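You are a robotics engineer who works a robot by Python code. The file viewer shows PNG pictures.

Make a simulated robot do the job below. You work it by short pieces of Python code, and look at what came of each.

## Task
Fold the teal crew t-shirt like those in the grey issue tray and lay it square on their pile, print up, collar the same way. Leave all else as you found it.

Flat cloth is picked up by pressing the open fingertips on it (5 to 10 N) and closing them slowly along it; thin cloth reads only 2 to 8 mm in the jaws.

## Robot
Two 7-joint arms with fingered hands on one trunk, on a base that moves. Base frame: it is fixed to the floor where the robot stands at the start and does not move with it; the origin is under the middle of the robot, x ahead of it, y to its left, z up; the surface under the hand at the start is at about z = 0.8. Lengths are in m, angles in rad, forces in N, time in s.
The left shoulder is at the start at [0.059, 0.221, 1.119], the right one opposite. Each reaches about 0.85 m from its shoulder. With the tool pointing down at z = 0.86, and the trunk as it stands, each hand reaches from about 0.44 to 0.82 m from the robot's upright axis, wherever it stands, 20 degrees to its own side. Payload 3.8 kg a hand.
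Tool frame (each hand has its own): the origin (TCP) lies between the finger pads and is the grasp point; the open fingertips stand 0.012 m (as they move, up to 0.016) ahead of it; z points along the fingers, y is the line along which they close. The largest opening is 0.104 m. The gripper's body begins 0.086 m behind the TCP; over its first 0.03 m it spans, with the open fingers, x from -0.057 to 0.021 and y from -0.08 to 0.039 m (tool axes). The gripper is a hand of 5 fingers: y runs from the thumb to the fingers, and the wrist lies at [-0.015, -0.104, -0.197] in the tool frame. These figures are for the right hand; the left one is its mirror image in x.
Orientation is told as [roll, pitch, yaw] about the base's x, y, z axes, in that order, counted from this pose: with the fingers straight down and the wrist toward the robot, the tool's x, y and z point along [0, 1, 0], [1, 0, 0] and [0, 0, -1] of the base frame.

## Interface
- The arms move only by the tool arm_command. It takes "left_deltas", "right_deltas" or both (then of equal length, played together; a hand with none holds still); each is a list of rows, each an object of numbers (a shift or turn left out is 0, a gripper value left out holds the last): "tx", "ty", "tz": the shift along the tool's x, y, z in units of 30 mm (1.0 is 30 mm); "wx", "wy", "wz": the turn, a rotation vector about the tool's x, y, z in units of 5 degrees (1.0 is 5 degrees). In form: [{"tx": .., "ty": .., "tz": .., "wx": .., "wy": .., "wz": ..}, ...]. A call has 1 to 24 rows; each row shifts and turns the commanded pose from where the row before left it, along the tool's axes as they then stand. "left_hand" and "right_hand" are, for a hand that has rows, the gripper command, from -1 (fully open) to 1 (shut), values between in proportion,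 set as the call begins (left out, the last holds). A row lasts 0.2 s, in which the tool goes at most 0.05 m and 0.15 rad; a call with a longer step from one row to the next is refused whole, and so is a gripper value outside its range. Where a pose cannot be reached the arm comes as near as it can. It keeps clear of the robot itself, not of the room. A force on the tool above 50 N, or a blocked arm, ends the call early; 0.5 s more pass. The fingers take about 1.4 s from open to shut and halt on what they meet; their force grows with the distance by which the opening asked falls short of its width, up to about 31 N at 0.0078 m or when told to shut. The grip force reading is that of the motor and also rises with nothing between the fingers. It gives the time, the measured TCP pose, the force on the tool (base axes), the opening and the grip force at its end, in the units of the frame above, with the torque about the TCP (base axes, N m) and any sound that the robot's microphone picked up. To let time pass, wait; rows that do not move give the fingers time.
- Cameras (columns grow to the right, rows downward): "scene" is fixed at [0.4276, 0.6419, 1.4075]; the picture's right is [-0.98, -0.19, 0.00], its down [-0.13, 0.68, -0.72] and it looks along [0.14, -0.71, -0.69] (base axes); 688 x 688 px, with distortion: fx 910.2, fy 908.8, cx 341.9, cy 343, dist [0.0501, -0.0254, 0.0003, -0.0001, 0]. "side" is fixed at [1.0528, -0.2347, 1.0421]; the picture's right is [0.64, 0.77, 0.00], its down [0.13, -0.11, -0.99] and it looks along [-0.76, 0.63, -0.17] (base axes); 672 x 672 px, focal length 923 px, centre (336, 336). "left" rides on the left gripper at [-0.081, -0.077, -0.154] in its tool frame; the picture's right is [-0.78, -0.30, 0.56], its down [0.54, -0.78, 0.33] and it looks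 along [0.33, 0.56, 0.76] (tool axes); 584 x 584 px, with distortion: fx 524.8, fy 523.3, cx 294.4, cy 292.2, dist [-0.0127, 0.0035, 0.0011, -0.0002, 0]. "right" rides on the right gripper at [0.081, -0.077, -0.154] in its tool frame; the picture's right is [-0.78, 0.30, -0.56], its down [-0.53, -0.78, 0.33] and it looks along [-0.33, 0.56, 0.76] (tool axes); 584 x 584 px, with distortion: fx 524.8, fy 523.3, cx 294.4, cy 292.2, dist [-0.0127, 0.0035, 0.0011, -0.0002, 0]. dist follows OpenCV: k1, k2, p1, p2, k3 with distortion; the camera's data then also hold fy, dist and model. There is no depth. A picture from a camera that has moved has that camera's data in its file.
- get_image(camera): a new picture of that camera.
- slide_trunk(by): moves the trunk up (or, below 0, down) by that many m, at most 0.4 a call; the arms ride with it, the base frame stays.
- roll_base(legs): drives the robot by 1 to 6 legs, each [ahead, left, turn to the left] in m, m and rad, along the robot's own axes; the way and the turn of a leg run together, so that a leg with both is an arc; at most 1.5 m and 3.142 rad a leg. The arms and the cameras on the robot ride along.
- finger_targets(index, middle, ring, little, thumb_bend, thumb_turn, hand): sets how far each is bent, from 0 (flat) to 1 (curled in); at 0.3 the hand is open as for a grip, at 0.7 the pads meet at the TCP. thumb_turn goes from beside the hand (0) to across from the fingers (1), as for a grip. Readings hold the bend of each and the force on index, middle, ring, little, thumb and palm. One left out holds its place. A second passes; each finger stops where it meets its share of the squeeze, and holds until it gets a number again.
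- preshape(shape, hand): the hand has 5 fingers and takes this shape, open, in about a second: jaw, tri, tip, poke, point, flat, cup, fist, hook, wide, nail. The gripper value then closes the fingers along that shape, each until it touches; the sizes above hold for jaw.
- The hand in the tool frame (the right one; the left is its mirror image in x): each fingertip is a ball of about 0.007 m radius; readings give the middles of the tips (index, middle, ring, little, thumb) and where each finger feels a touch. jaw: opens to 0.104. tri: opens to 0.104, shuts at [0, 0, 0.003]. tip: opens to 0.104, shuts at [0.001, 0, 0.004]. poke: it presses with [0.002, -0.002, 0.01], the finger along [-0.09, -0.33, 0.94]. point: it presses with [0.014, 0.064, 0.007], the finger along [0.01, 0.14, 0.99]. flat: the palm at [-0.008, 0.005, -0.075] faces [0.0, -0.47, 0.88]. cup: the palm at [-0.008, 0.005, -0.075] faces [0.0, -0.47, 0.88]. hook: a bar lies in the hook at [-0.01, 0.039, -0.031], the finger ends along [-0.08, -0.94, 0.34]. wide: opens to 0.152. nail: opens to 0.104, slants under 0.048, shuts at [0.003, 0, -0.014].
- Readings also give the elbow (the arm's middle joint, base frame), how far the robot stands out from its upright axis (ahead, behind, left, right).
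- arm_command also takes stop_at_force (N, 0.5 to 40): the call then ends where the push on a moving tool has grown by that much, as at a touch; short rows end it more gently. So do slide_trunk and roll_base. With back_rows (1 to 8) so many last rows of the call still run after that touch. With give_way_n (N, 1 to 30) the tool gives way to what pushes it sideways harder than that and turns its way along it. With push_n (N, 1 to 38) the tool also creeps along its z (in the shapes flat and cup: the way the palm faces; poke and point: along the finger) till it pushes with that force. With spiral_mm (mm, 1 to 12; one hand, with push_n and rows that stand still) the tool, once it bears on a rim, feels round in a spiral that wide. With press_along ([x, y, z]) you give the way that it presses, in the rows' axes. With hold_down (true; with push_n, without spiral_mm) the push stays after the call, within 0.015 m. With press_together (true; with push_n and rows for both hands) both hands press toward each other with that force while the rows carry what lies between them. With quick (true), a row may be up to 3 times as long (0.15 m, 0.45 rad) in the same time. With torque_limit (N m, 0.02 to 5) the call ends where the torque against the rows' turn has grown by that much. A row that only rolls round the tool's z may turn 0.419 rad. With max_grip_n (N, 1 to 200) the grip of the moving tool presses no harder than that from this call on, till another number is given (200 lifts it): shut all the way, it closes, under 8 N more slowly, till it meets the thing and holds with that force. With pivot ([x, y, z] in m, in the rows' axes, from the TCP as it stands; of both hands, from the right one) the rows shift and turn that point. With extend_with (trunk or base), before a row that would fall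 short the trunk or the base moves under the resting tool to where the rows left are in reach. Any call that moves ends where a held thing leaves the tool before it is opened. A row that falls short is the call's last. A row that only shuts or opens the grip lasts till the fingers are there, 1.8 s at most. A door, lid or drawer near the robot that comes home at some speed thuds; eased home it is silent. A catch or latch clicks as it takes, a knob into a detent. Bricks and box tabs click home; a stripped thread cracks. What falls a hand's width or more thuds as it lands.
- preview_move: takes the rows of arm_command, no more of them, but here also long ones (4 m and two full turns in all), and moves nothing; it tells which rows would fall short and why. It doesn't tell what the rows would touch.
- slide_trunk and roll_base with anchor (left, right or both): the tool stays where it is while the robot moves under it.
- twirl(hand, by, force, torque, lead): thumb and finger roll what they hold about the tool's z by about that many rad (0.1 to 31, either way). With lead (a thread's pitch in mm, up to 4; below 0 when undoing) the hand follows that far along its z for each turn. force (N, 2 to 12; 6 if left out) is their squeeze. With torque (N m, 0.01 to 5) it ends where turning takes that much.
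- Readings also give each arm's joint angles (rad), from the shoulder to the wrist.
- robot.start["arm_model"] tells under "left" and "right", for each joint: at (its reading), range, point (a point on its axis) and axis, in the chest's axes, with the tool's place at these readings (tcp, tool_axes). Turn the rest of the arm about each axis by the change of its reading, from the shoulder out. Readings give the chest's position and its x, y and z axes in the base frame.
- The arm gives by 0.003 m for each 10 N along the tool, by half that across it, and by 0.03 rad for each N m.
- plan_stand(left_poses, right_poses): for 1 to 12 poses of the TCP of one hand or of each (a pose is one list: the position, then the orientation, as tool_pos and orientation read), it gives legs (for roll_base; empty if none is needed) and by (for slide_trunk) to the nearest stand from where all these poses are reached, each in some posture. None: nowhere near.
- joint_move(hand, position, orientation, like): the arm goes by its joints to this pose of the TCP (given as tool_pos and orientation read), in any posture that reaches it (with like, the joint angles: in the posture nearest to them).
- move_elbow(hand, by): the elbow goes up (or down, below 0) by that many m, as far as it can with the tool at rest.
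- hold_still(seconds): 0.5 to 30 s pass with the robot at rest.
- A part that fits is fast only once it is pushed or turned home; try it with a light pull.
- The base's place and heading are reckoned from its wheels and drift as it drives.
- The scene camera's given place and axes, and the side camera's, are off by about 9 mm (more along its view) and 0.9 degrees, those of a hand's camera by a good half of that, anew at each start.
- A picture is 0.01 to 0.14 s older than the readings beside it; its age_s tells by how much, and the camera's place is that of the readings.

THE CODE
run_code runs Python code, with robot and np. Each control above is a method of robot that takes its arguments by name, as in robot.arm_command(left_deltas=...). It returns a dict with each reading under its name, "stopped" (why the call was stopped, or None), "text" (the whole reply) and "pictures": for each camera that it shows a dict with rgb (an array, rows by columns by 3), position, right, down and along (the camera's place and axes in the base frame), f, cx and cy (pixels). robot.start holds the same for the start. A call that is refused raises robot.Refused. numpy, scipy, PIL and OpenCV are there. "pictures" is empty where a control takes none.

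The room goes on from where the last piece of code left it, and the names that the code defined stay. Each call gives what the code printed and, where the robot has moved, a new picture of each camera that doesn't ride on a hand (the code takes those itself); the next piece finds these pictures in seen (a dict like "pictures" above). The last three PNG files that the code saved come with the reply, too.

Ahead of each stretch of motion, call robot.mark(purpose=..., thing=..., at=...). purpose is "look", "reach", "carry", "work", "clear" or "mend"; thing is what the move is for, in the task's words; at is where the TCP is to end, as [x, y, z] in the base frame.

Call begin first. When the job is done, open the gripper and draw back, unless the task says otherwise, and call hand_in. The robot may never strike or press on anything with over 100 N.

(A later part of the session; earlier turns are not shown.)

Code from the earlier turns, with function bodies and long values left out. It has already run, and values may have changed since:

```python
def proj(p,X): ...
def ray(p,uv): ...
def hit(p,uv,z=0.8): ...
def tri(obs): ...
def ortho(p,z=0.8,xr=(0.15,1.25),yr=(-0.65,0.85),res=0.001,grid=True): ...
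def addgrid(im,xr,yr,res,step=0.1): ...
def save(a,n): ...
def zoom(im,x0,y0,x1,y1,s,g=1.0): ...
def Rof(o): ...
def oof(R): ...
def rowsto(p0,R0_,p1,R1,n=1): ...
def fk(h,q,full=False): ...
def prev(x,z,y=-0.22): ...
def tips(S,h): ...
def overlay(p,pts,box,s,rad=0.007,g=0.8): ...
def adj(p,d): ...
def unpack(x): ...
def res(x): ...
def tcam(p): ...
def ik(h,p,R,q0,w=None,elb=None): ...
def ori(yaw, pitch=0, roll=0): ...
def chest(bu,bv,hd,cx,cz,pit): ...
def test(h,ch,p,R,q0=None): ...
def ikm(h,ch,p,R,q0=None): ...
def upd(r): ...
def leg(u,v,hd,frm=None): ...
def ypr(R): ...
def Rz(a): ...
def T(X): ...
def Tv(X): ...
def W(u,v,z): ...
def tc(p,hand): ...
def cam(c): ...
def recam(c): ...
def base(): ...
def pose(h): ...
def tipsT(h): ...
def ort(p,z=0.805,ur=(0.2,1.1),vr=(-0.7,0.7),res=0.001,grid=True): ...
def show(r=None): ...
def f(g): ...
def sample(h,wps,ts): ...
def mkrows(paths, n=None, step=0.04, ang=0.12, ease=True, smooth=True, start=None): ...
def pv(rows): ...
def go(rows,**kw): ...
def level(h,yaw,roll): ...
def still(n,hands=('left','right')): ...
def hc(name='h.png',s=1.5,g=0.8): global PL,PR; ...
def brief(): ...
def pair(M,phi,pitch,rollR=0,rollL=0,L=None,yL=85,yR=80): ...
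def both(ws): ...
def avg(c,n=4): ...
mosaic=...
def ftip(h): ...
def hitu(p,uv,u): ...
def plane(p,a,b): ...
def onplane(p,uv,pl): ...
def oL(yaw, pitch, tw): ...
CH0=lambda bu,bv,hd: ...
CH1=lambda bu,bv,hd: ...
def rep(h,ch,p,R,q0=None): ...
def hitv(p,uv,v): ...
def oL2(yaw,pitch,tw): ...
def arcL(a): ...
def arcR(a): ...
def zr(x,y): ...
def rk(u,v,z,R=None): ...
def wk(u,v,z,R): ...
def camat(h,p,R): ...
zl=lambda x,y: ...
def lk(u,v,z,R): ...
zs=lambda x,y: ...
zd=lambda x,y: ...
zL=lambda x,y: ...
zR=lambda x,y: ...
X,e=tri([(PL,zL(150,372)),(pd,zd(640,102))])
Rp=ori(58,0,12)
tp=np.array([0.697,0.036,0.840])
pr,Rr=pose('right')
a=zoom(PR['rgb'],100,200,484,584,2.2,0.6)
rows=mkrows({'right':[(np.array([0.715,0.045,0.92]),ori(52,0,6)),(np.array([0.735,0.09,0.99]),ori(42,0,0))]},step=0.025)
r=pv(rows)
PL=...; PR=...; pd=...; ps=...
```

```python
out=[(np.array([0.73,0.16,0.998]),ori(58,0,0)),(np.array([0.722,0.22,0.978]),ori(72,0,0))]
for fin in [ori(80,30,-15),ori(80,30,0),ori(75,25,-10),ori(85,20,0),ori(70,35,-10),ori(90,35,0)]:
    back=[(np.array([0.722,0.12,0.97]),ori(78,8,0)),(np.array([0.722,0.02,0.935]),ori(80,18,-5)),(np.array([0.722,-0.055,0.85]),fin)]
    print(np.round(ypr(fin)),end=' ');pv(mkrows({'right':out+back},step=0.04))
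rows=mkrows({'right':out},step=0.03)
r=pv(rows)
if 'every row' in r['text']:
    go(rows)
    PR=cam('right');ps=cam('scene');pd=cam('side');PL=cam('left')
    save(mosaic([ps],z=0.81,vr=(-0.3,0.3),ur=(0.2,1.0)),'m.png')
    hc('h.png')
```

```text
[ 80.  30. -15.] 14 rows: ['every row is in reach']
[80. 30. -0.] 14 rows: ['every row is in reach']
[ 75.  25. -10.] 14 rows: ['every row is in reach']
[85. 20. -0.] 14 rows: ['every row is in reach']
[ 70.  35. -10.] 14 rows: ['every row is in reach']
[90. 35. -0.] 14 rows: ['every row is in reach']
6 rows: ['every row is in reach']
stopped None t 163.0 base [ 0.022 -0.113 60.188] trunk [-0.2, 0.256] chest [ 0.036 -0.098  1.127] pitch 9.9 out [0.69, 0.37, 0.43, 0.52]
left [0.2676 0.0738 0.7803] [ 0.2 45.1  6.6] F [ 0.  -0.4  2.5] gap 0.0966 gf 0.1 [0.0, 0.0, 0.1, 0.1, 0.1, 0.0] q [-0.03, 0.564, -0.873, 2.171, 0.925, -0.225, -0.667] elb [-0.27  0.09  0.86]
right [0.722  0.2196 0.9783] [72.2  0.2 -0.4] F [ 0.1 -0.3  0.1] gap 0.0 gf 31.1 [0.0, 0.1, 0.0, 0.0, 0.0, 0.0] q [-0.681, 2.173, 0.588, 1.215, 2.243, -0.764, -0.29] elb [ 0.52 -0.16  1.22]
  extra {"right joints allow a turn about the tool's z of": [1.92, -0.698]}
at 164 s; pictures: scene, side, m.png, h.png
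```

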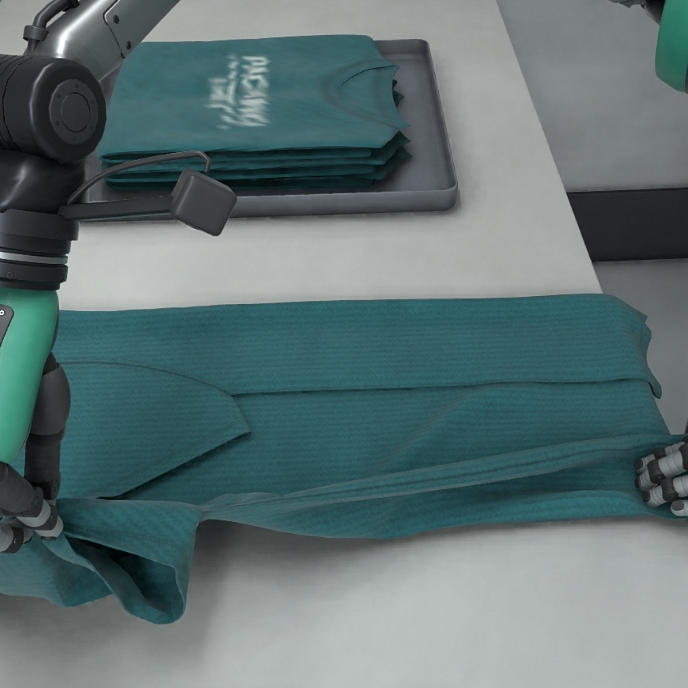

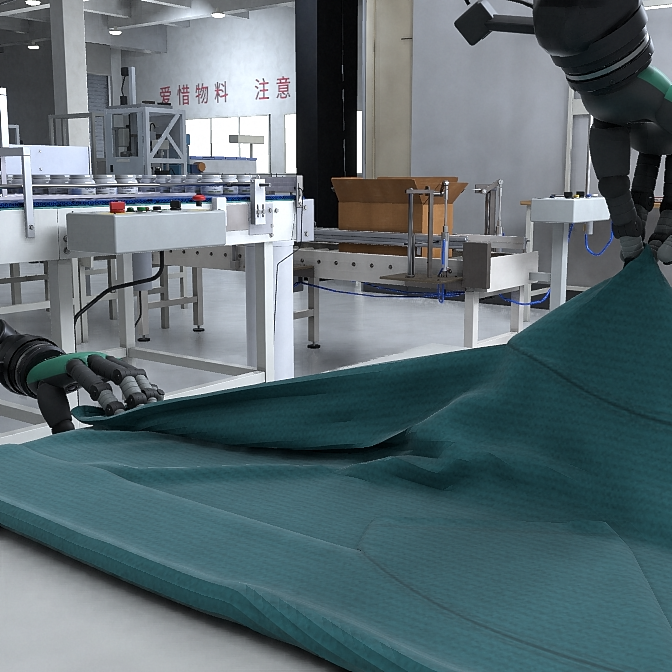

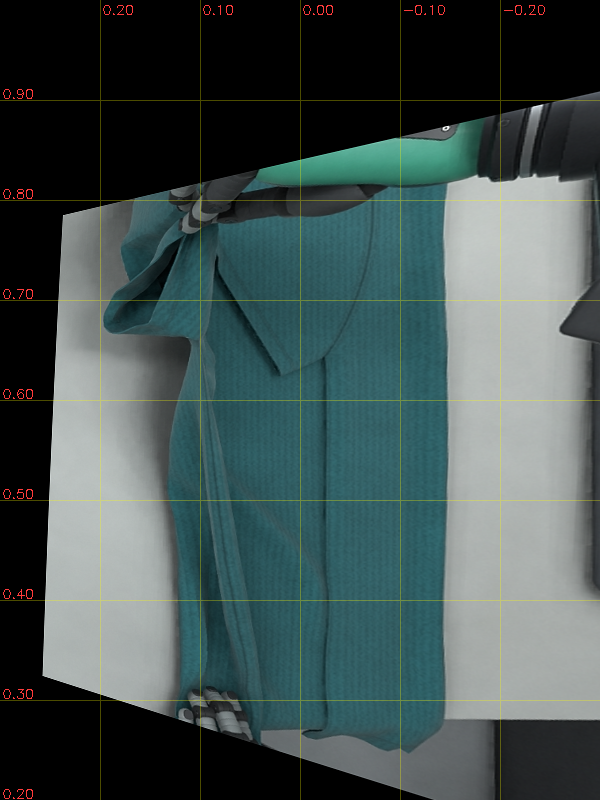

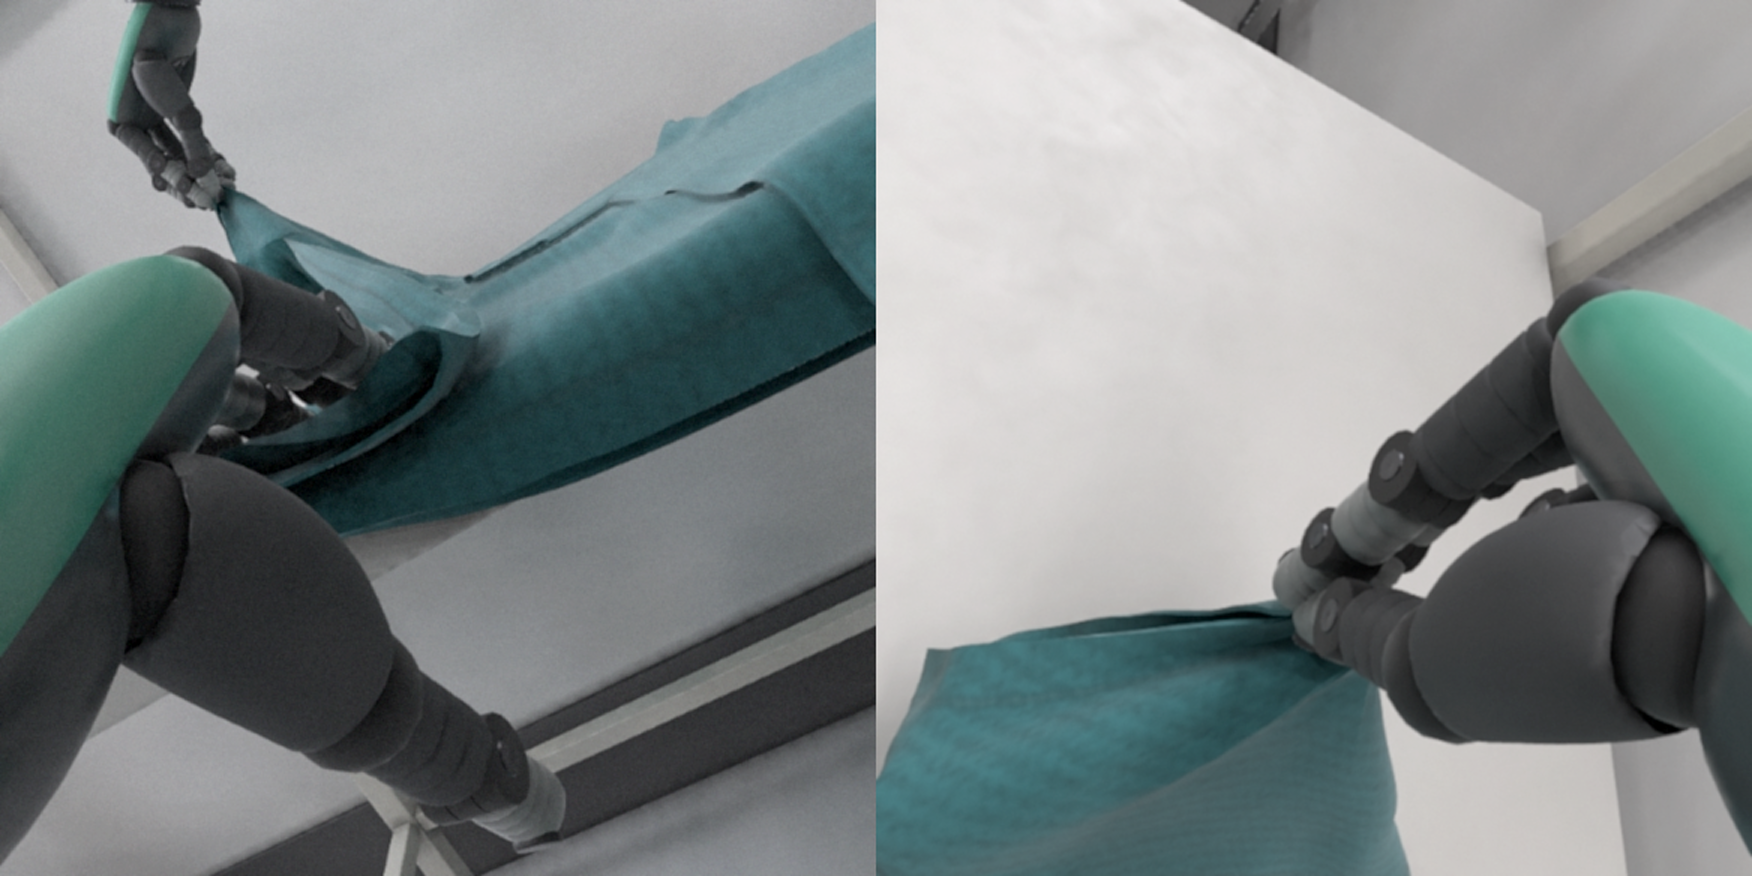

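```python
back=[(np.array([0.722,0.15,0.972]),ori(80,6,0)),(np.array([0.72,0.07,0.95]),ori(87,18,0)),(np.array([0.718,-0.005,0.895]),ori(92,33,0))]
rows=mkrows({'right':back},step=0.03)
r=pv(rows)
if 'every row' in r['text']:
    go(rows)
    PR=cam('right');ps=cam('scene');pd=cam('side');PL=cam('left')
    save(mosaic([ps,PR],z=0.812,vr=(-0.3,0.3),ur=(0.2,1.0)),'m.png')
    hc('h.png')
```

```text
10 rows: ['every row is in reach']
stopped None t 167.0 base [ 0.022 -0.113 60.188] trunk [-0.2, 0.256] chest [ 0.036 -0.098  1.127] pitch 9.9 out [0.47, 0.37, 0.43, 0.72]
left [0.2679 0.0737 0.7821] [ 0.4 45.4  6.9] F [ 0.8 -0.2  5.7] gap 0.096 gf 0.1 [0.1, 0.0, 0.0, 0.0, 0.1, 0.0] q [-0.028, 0.565, -0.874, 2.173, 0.93, -0.22, -0.667] elb [-0.27  0.09  0.86]
right [ 0.7177 -0.0043  0.8957] [92.1 33.2  0.2] F [0.1 0.1 0.2] gap 0.0 gf 31.0 [0.0, 0.0, 0.0, 0.0, 0.0, 0.1] q [-0.232, 0.927, 0.784, 1.442, 2.066, -1.208, -1.241] elb [ 0.44 -0.33  0.97]
  extra {"right joints allow a turn about the tool's z of": [4.014, -1.92]}
at 168 s; pictures: scene, side, m.png, h.png
```

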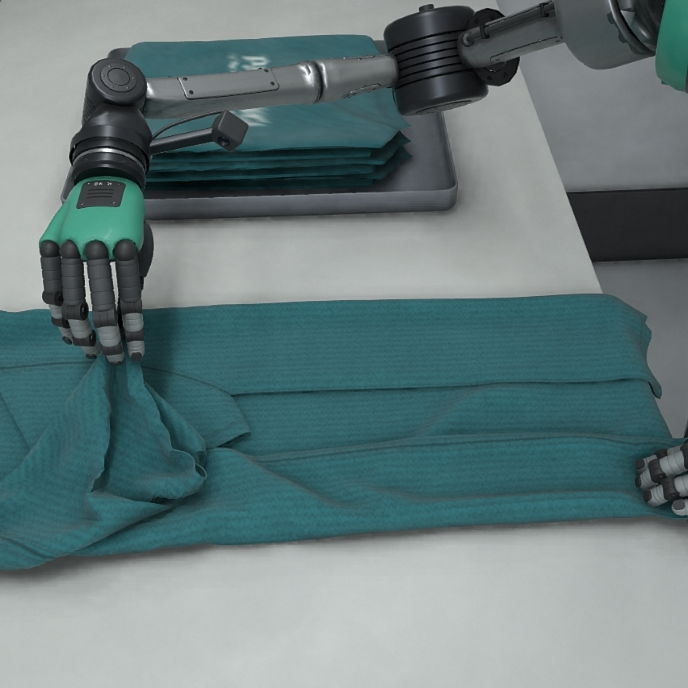

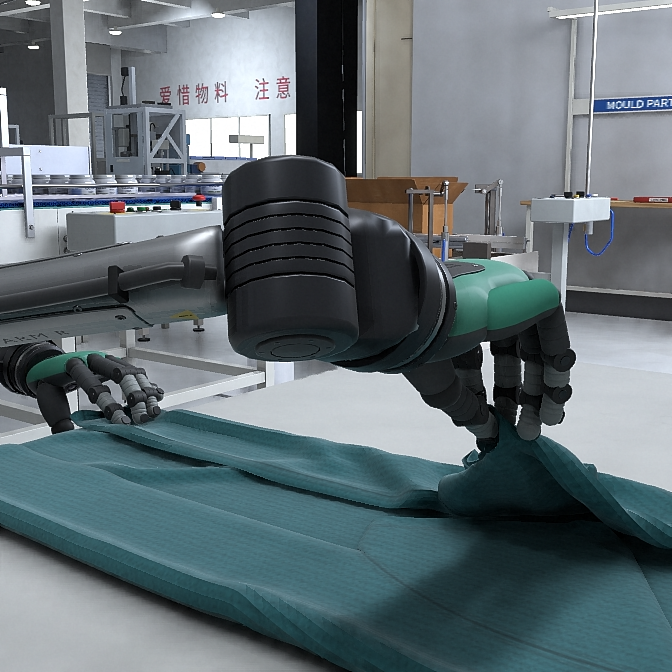

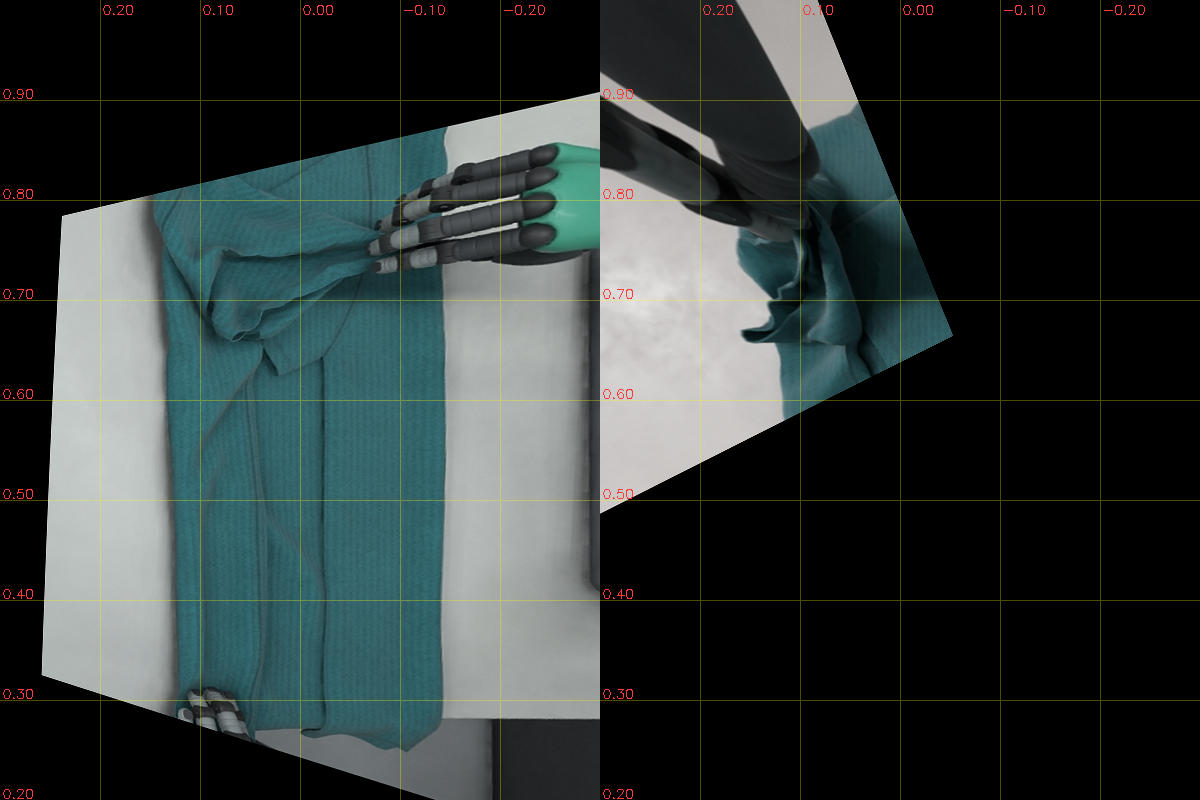

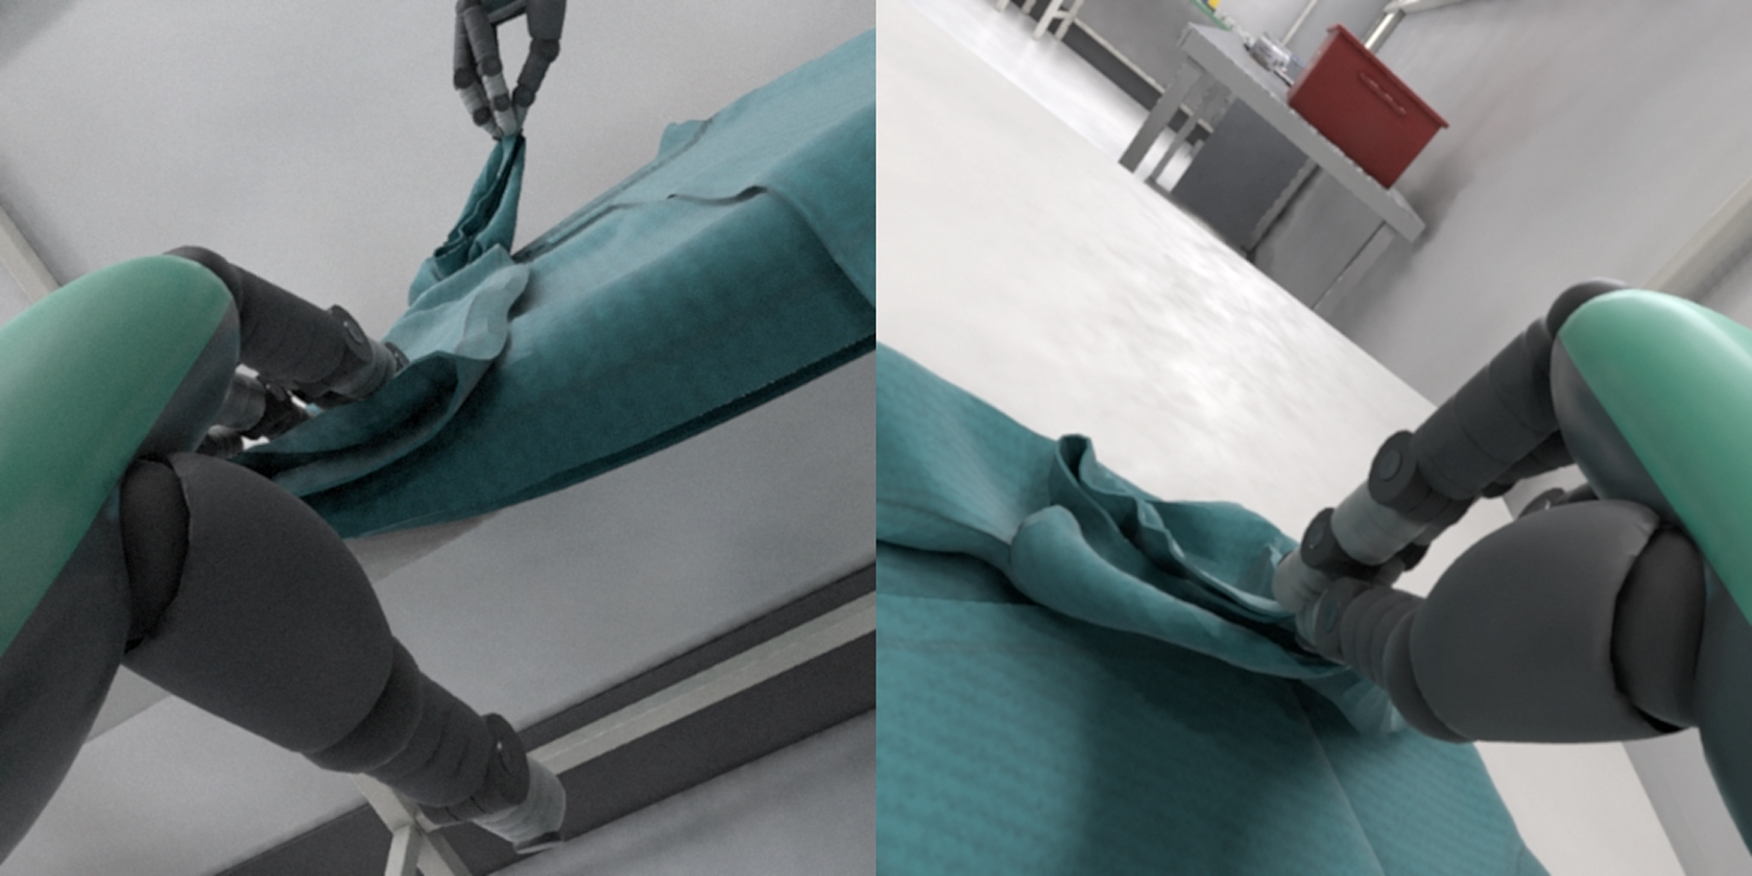

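```python
save(zoom(ps['rgb'],0,320,300,590,5,0.6),'s.png')
save(zoom(PR['rgb'],0,220,380,520,4,0.6),'h.png')
save(zoom(pd['rgb'],380,390,672,570,5,0.6),'d.png')
```

```text
at 168 s; pictures: s.png, h.png, d.png
```

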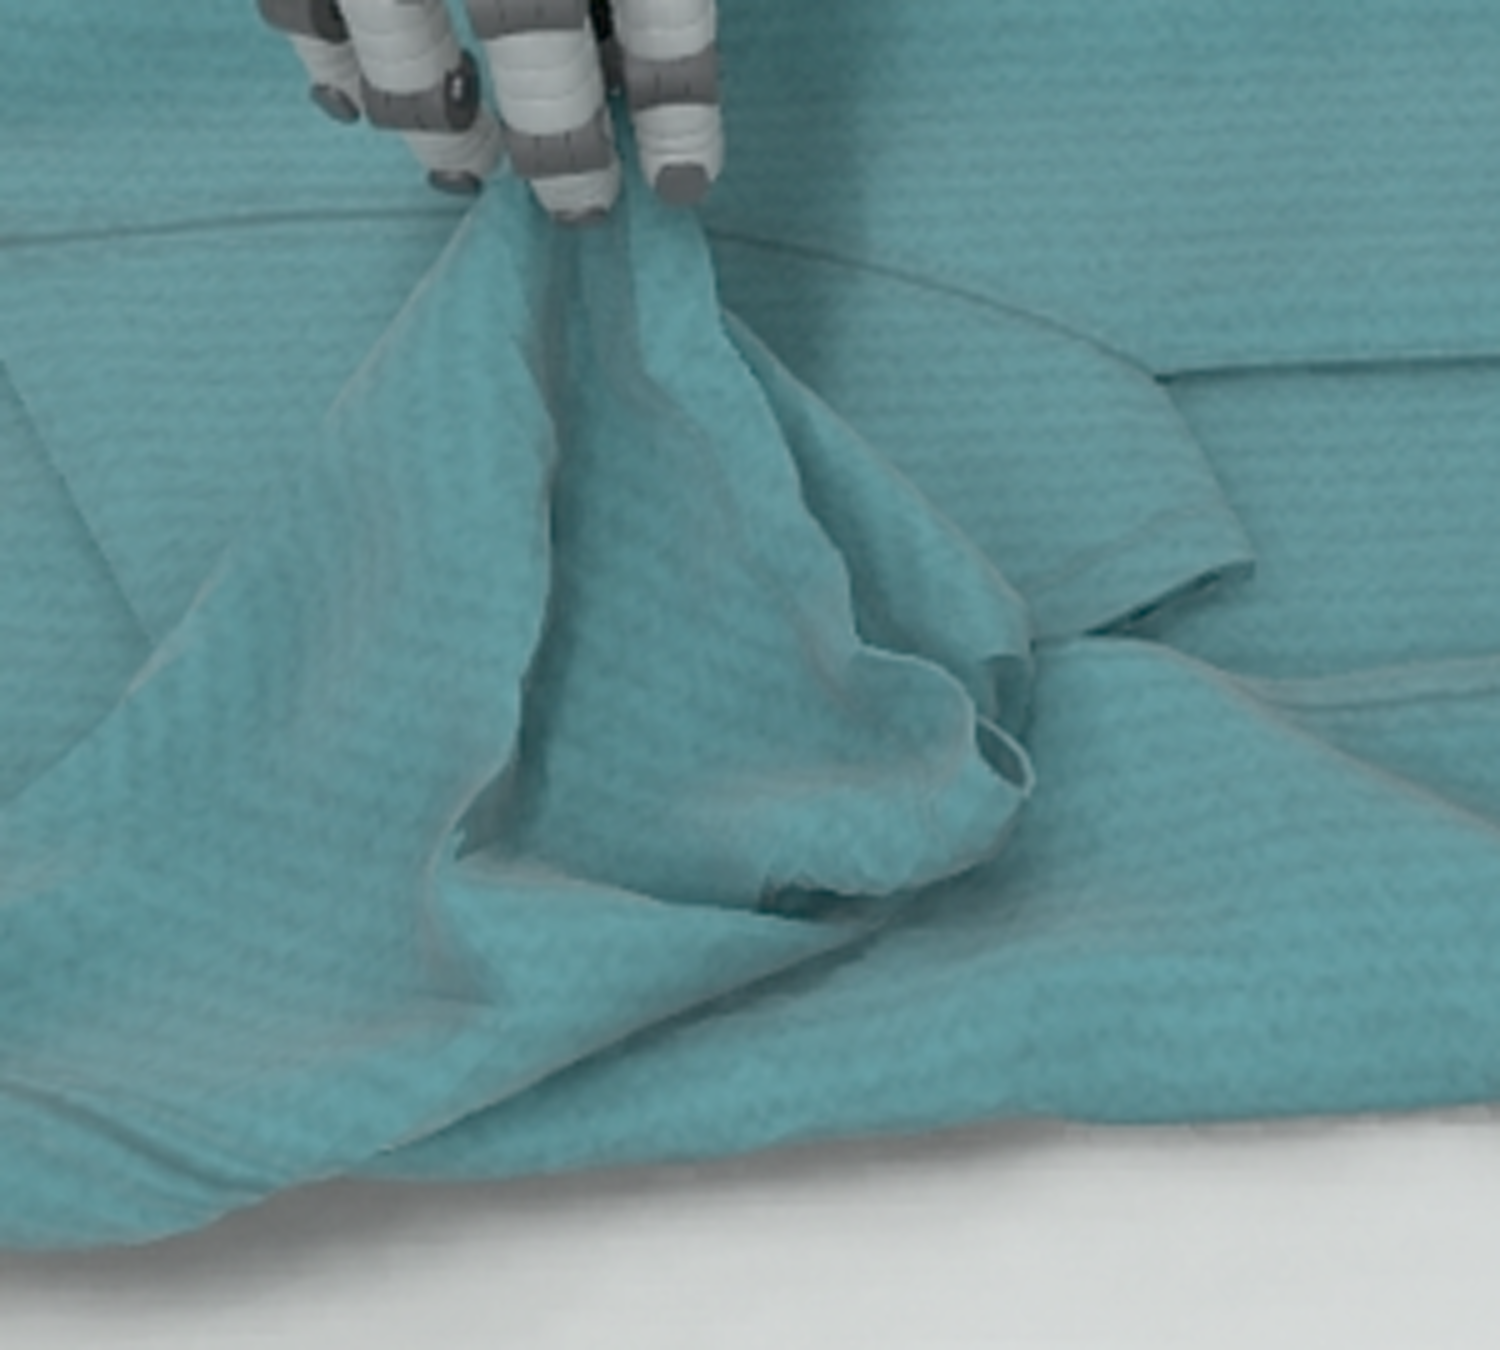

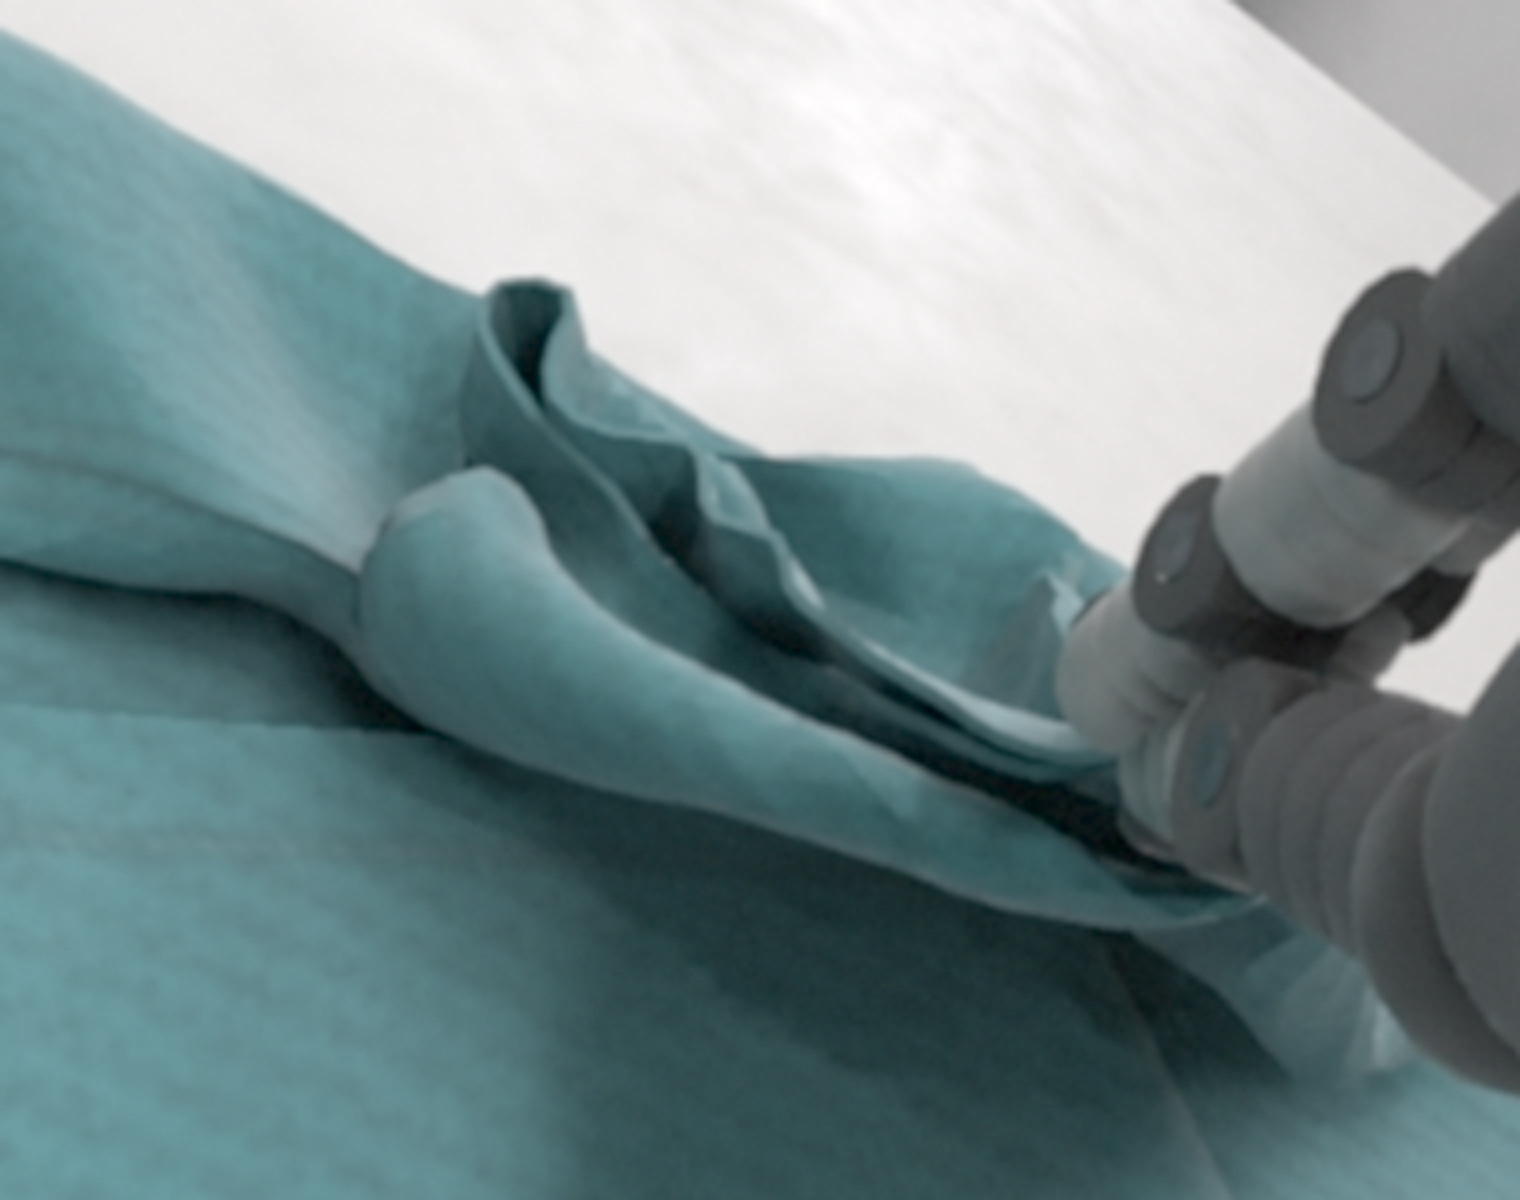

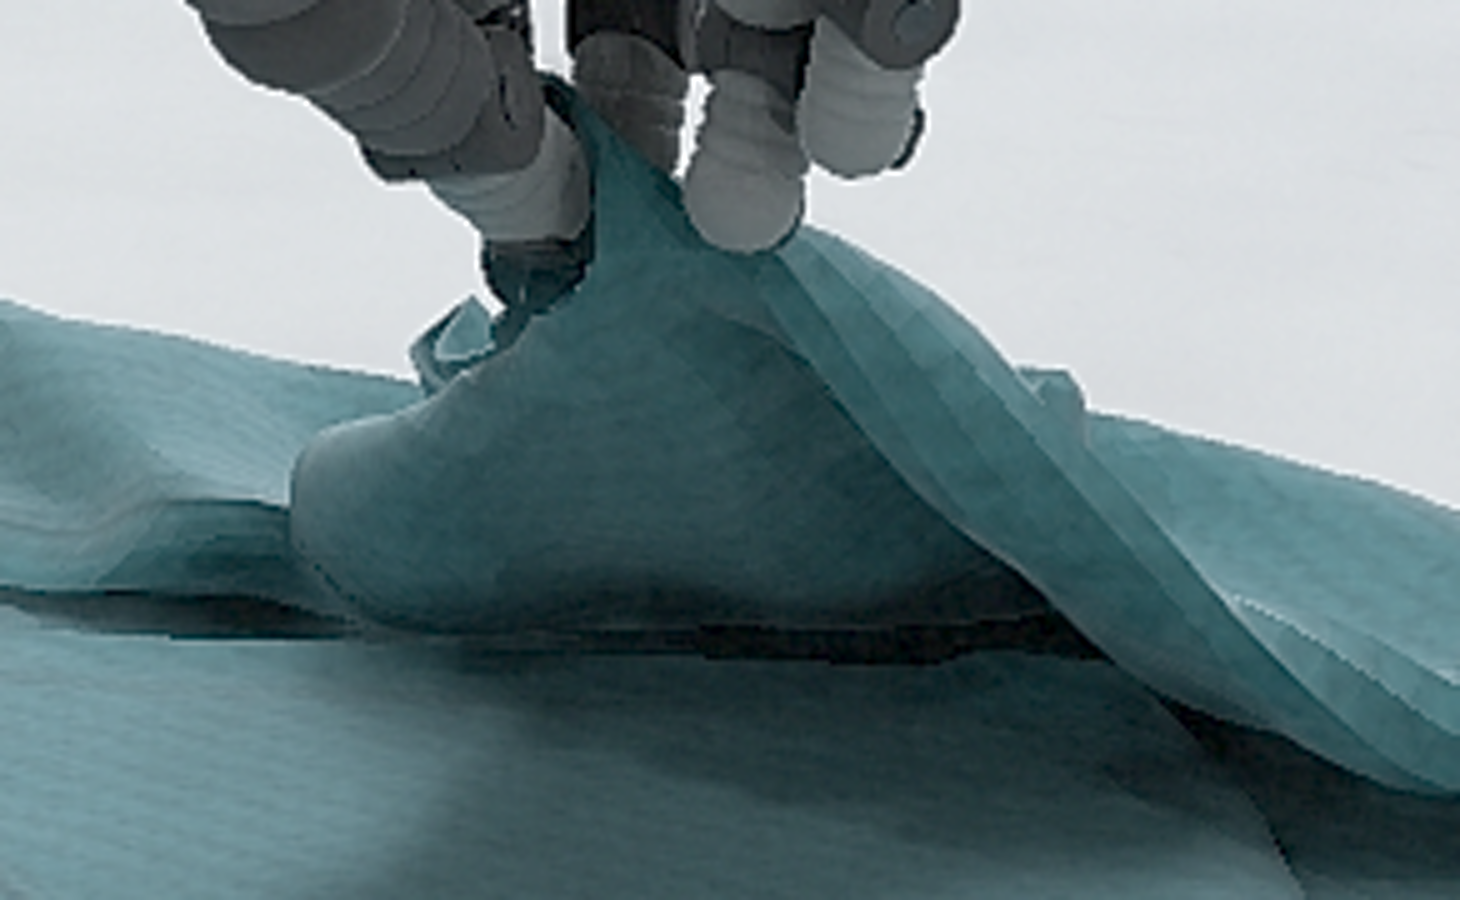

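```python
rows=mkrows({'right':[(np.array([0.735,-0.058,0.872]),ori(90,24,0))]},n=5)
r=pv(rows)
if 'every row' in r['text']:
    go(rows)
    PR=cam('right');ps=cam('scene');pd=cam('side');PL=cam('left')
    save(mosaic([ps,PR],z=0.812,vr=(-0.3,0.3),ur=(0.2,1.0)),'m.png')
    save(zoom(ps['rgb'],0,290,330,590,4,0.6),'s.png')
    save(zoom(PR['rgb'],0,120,464,584,2.5,0.6),'h.png')
```

```text
5 rows: ['every row is in reach']
stopped None t 169.4 base [ 0.022 -0.113 60.188] trunk [-0.2, 0.256] chest [ 0.036 -0.098  1.127] pitch 9.9 out [0.44, 0.37, 0.43, 0.75]
left [0.2676 0.0738 0.7823] [ 0.4 45.4  6.9] F [1.2 0.2 4.9] gap 0.0957 gf 0.0 [0.0, 0.1, 0.0, 0.0, 0.0, 0.0] q [-0.028, 0.565, -0.874, 2.175, 0.929, -0.22, -0.667] elb [-0.27  0.09  0.86]
right [ 0.7343 -0.0584  0.8725] [89.6 23.8 -0.2] F [-0.1  0.2  0.1] gap 0.0 gf 30.5 [0.0, 0.0, 0.0, 0.0, 0.0, 0.0] q [-0.326, 0.963, 0.866, 1.379, 1.977, -1.278, -1.225] elb [ 0.44 -0.35  0.98]
  extra {"right joints allow a turn about the tool's z of": [4.363, -1.92]}
at 171 s; pictures: scene, side, m.png, s.png, h.png
```

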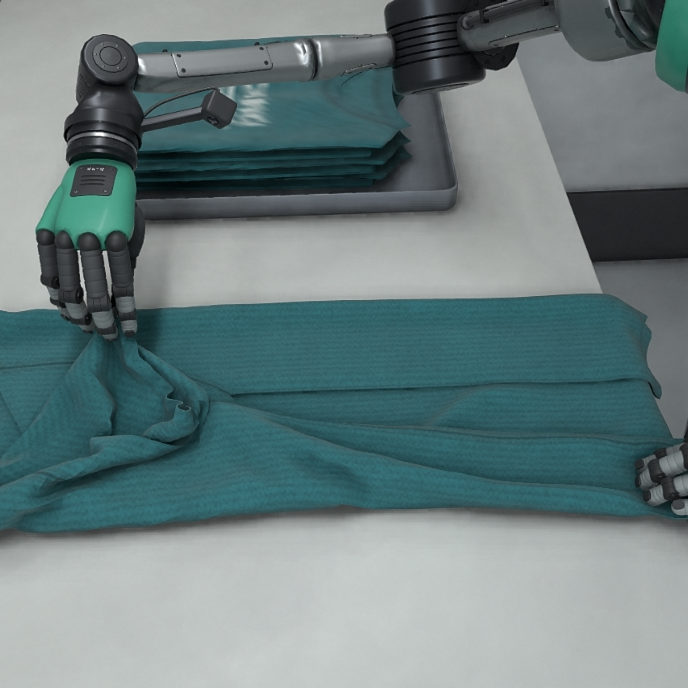

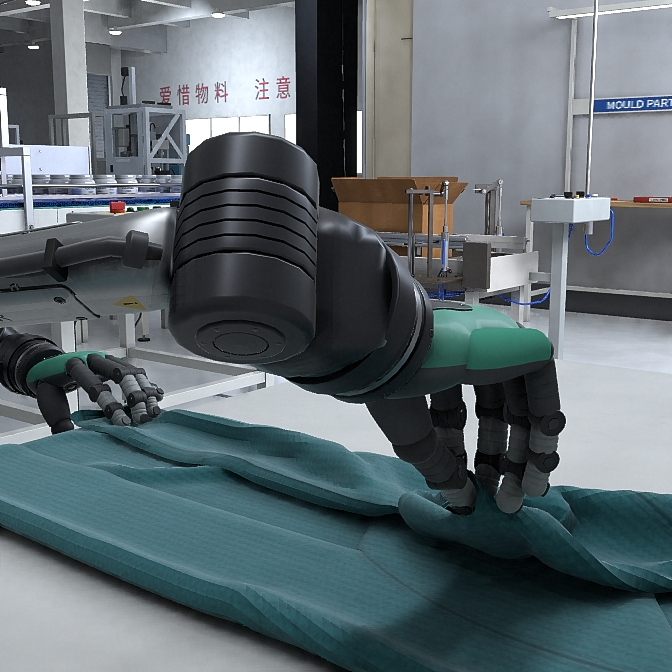

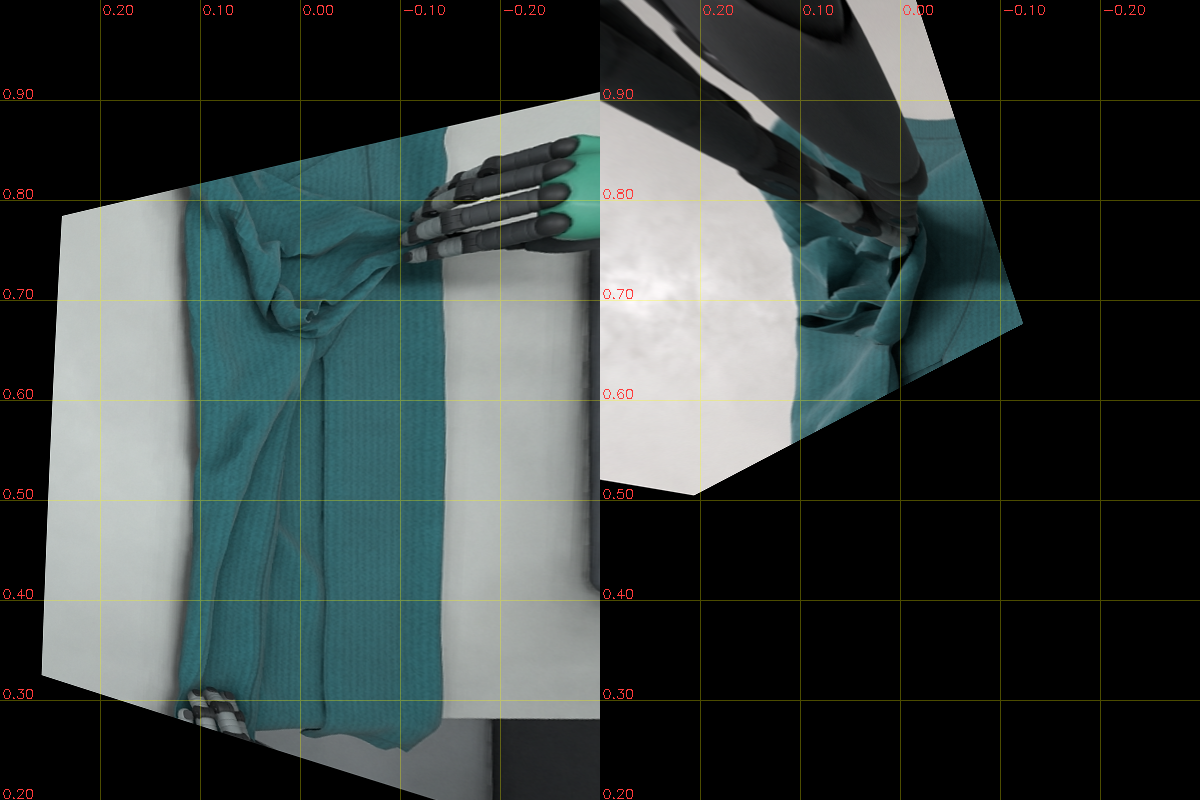

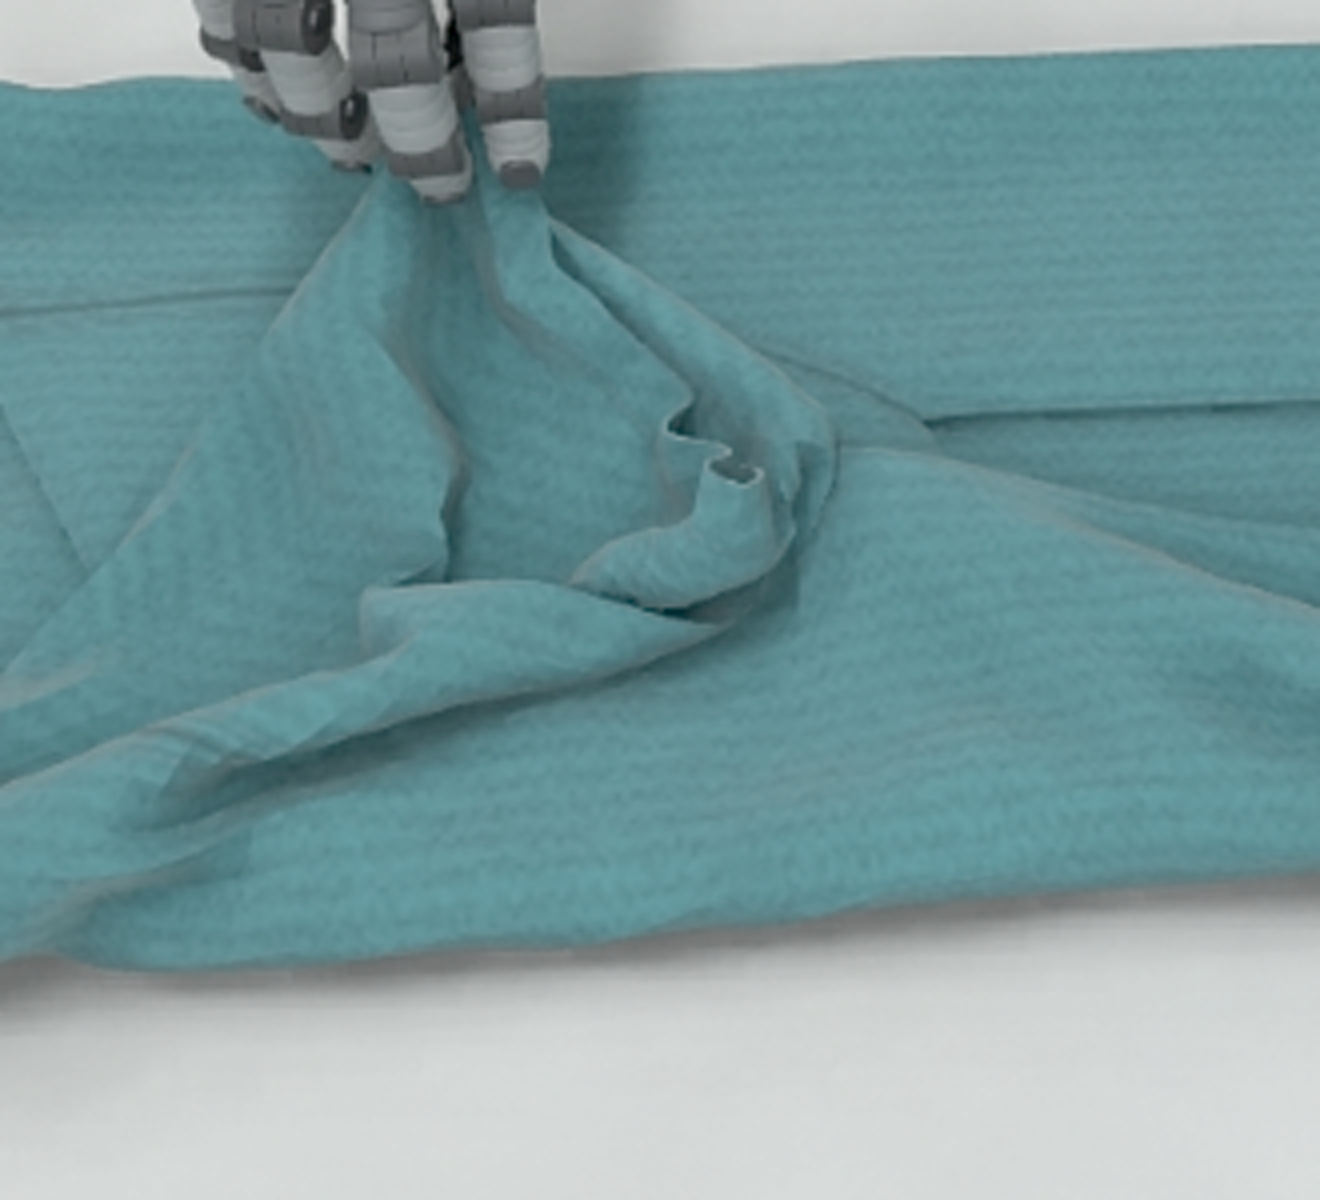

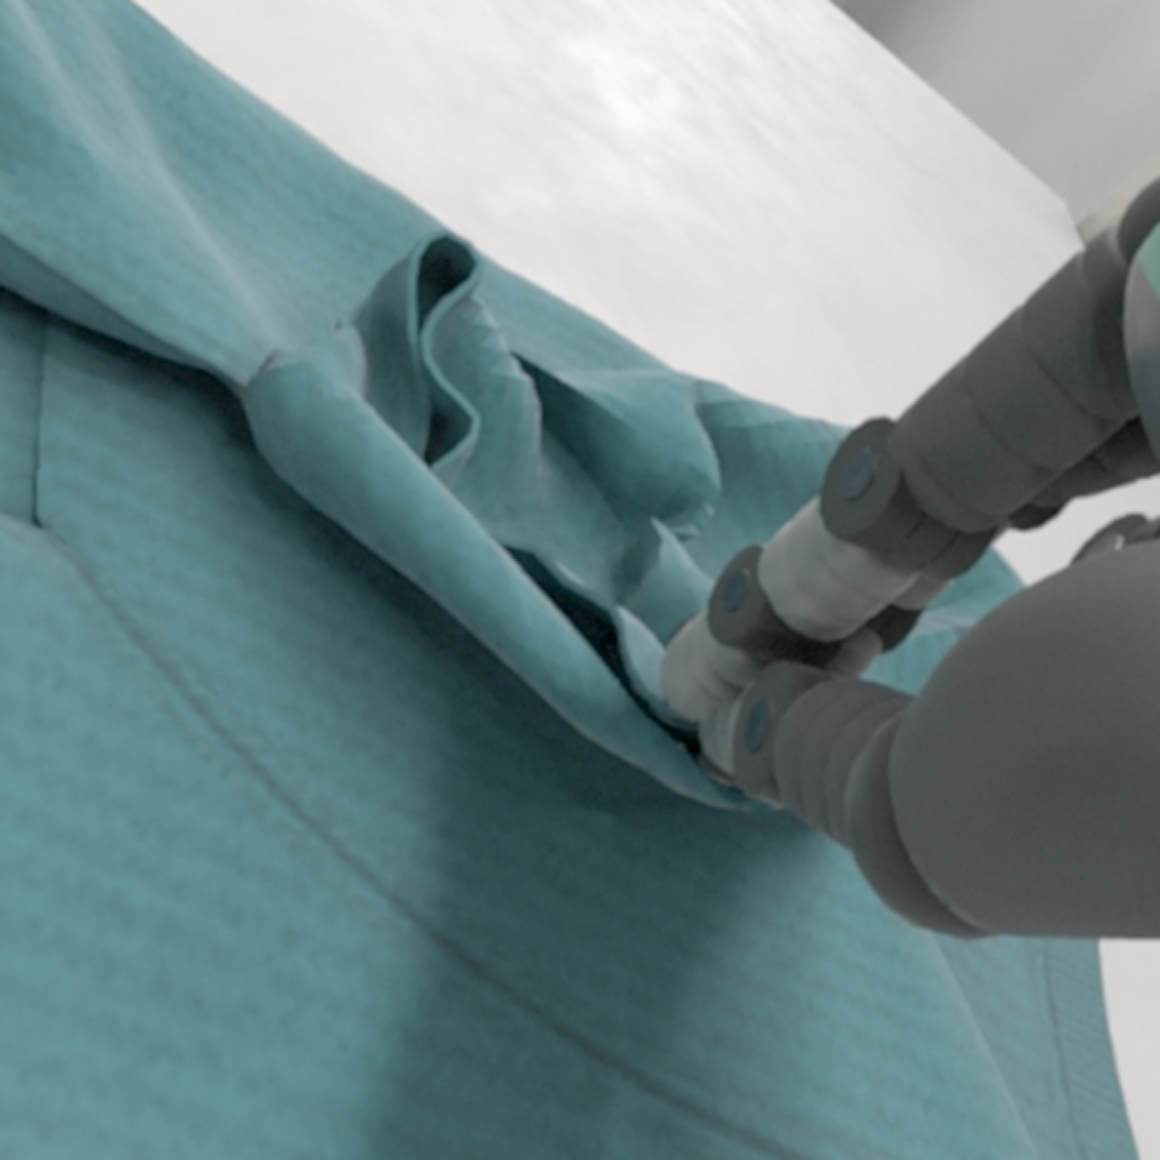

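```python
show()
PR=cam('right');ps=cam('scene');pd=cam('side');PL=cam('left')
save(np.hstack([zoom(ps['rgb'],0,280,330,590,2.6,0.6),zoom(pd['rgb'],342,362,672,672,2.6,0.6)]),'s.png')
print(tipsT('right'))
```

```text
stopped None t 169.4 base [ 0.022 -0.113 60.188] trunk [-0.2, 0.256] chest [ 0.036 -0.098  1.127] pitch 9.9 out [0.44, 0.37, 0.43, 0.75]
left [0.2676 0.0738 0.7823] [ 0.4 45.4  6.9] F [1.2 0.2 4.9] gap 0.0957 gf 0.0 [0.0, 0.1, 0.0, 0.0, 0.0, 0.0] q [-0.028, 0.565, -0.874, 2.175, 0.929, -0.22, -0.667] elb [-0.27  0.09  0.86]
right [ 0.7343 -0.0584  0.8725] [89.6 23.8 -0.2] F [-0.1  0.2  0.1] gap 0.0 gf 30.5 [0.0, 0.0, 0.0, 0.0, 0.0, 0.0] q [-0.326, 0.963, 0.866, 1.379, 1.977, -1.278, -1.225] elb [ 0.44 -0.35  0.98]
  extra {"right joints allow a turn about the tool's z of": [4.363, -1.92]}
[[ 0.7272115  -0.05565716  0.86845602]
 [ 0.74243784 -0.0507609   0.86927788]
 [ 0.76260945 -0.05870691  0.87164575]
 [ 0.77693906 -0.0622772   0.88425588]
 [ 0.73618967 -0.06102709  0.86935405]]
at 171 s; pictures: s.png
```

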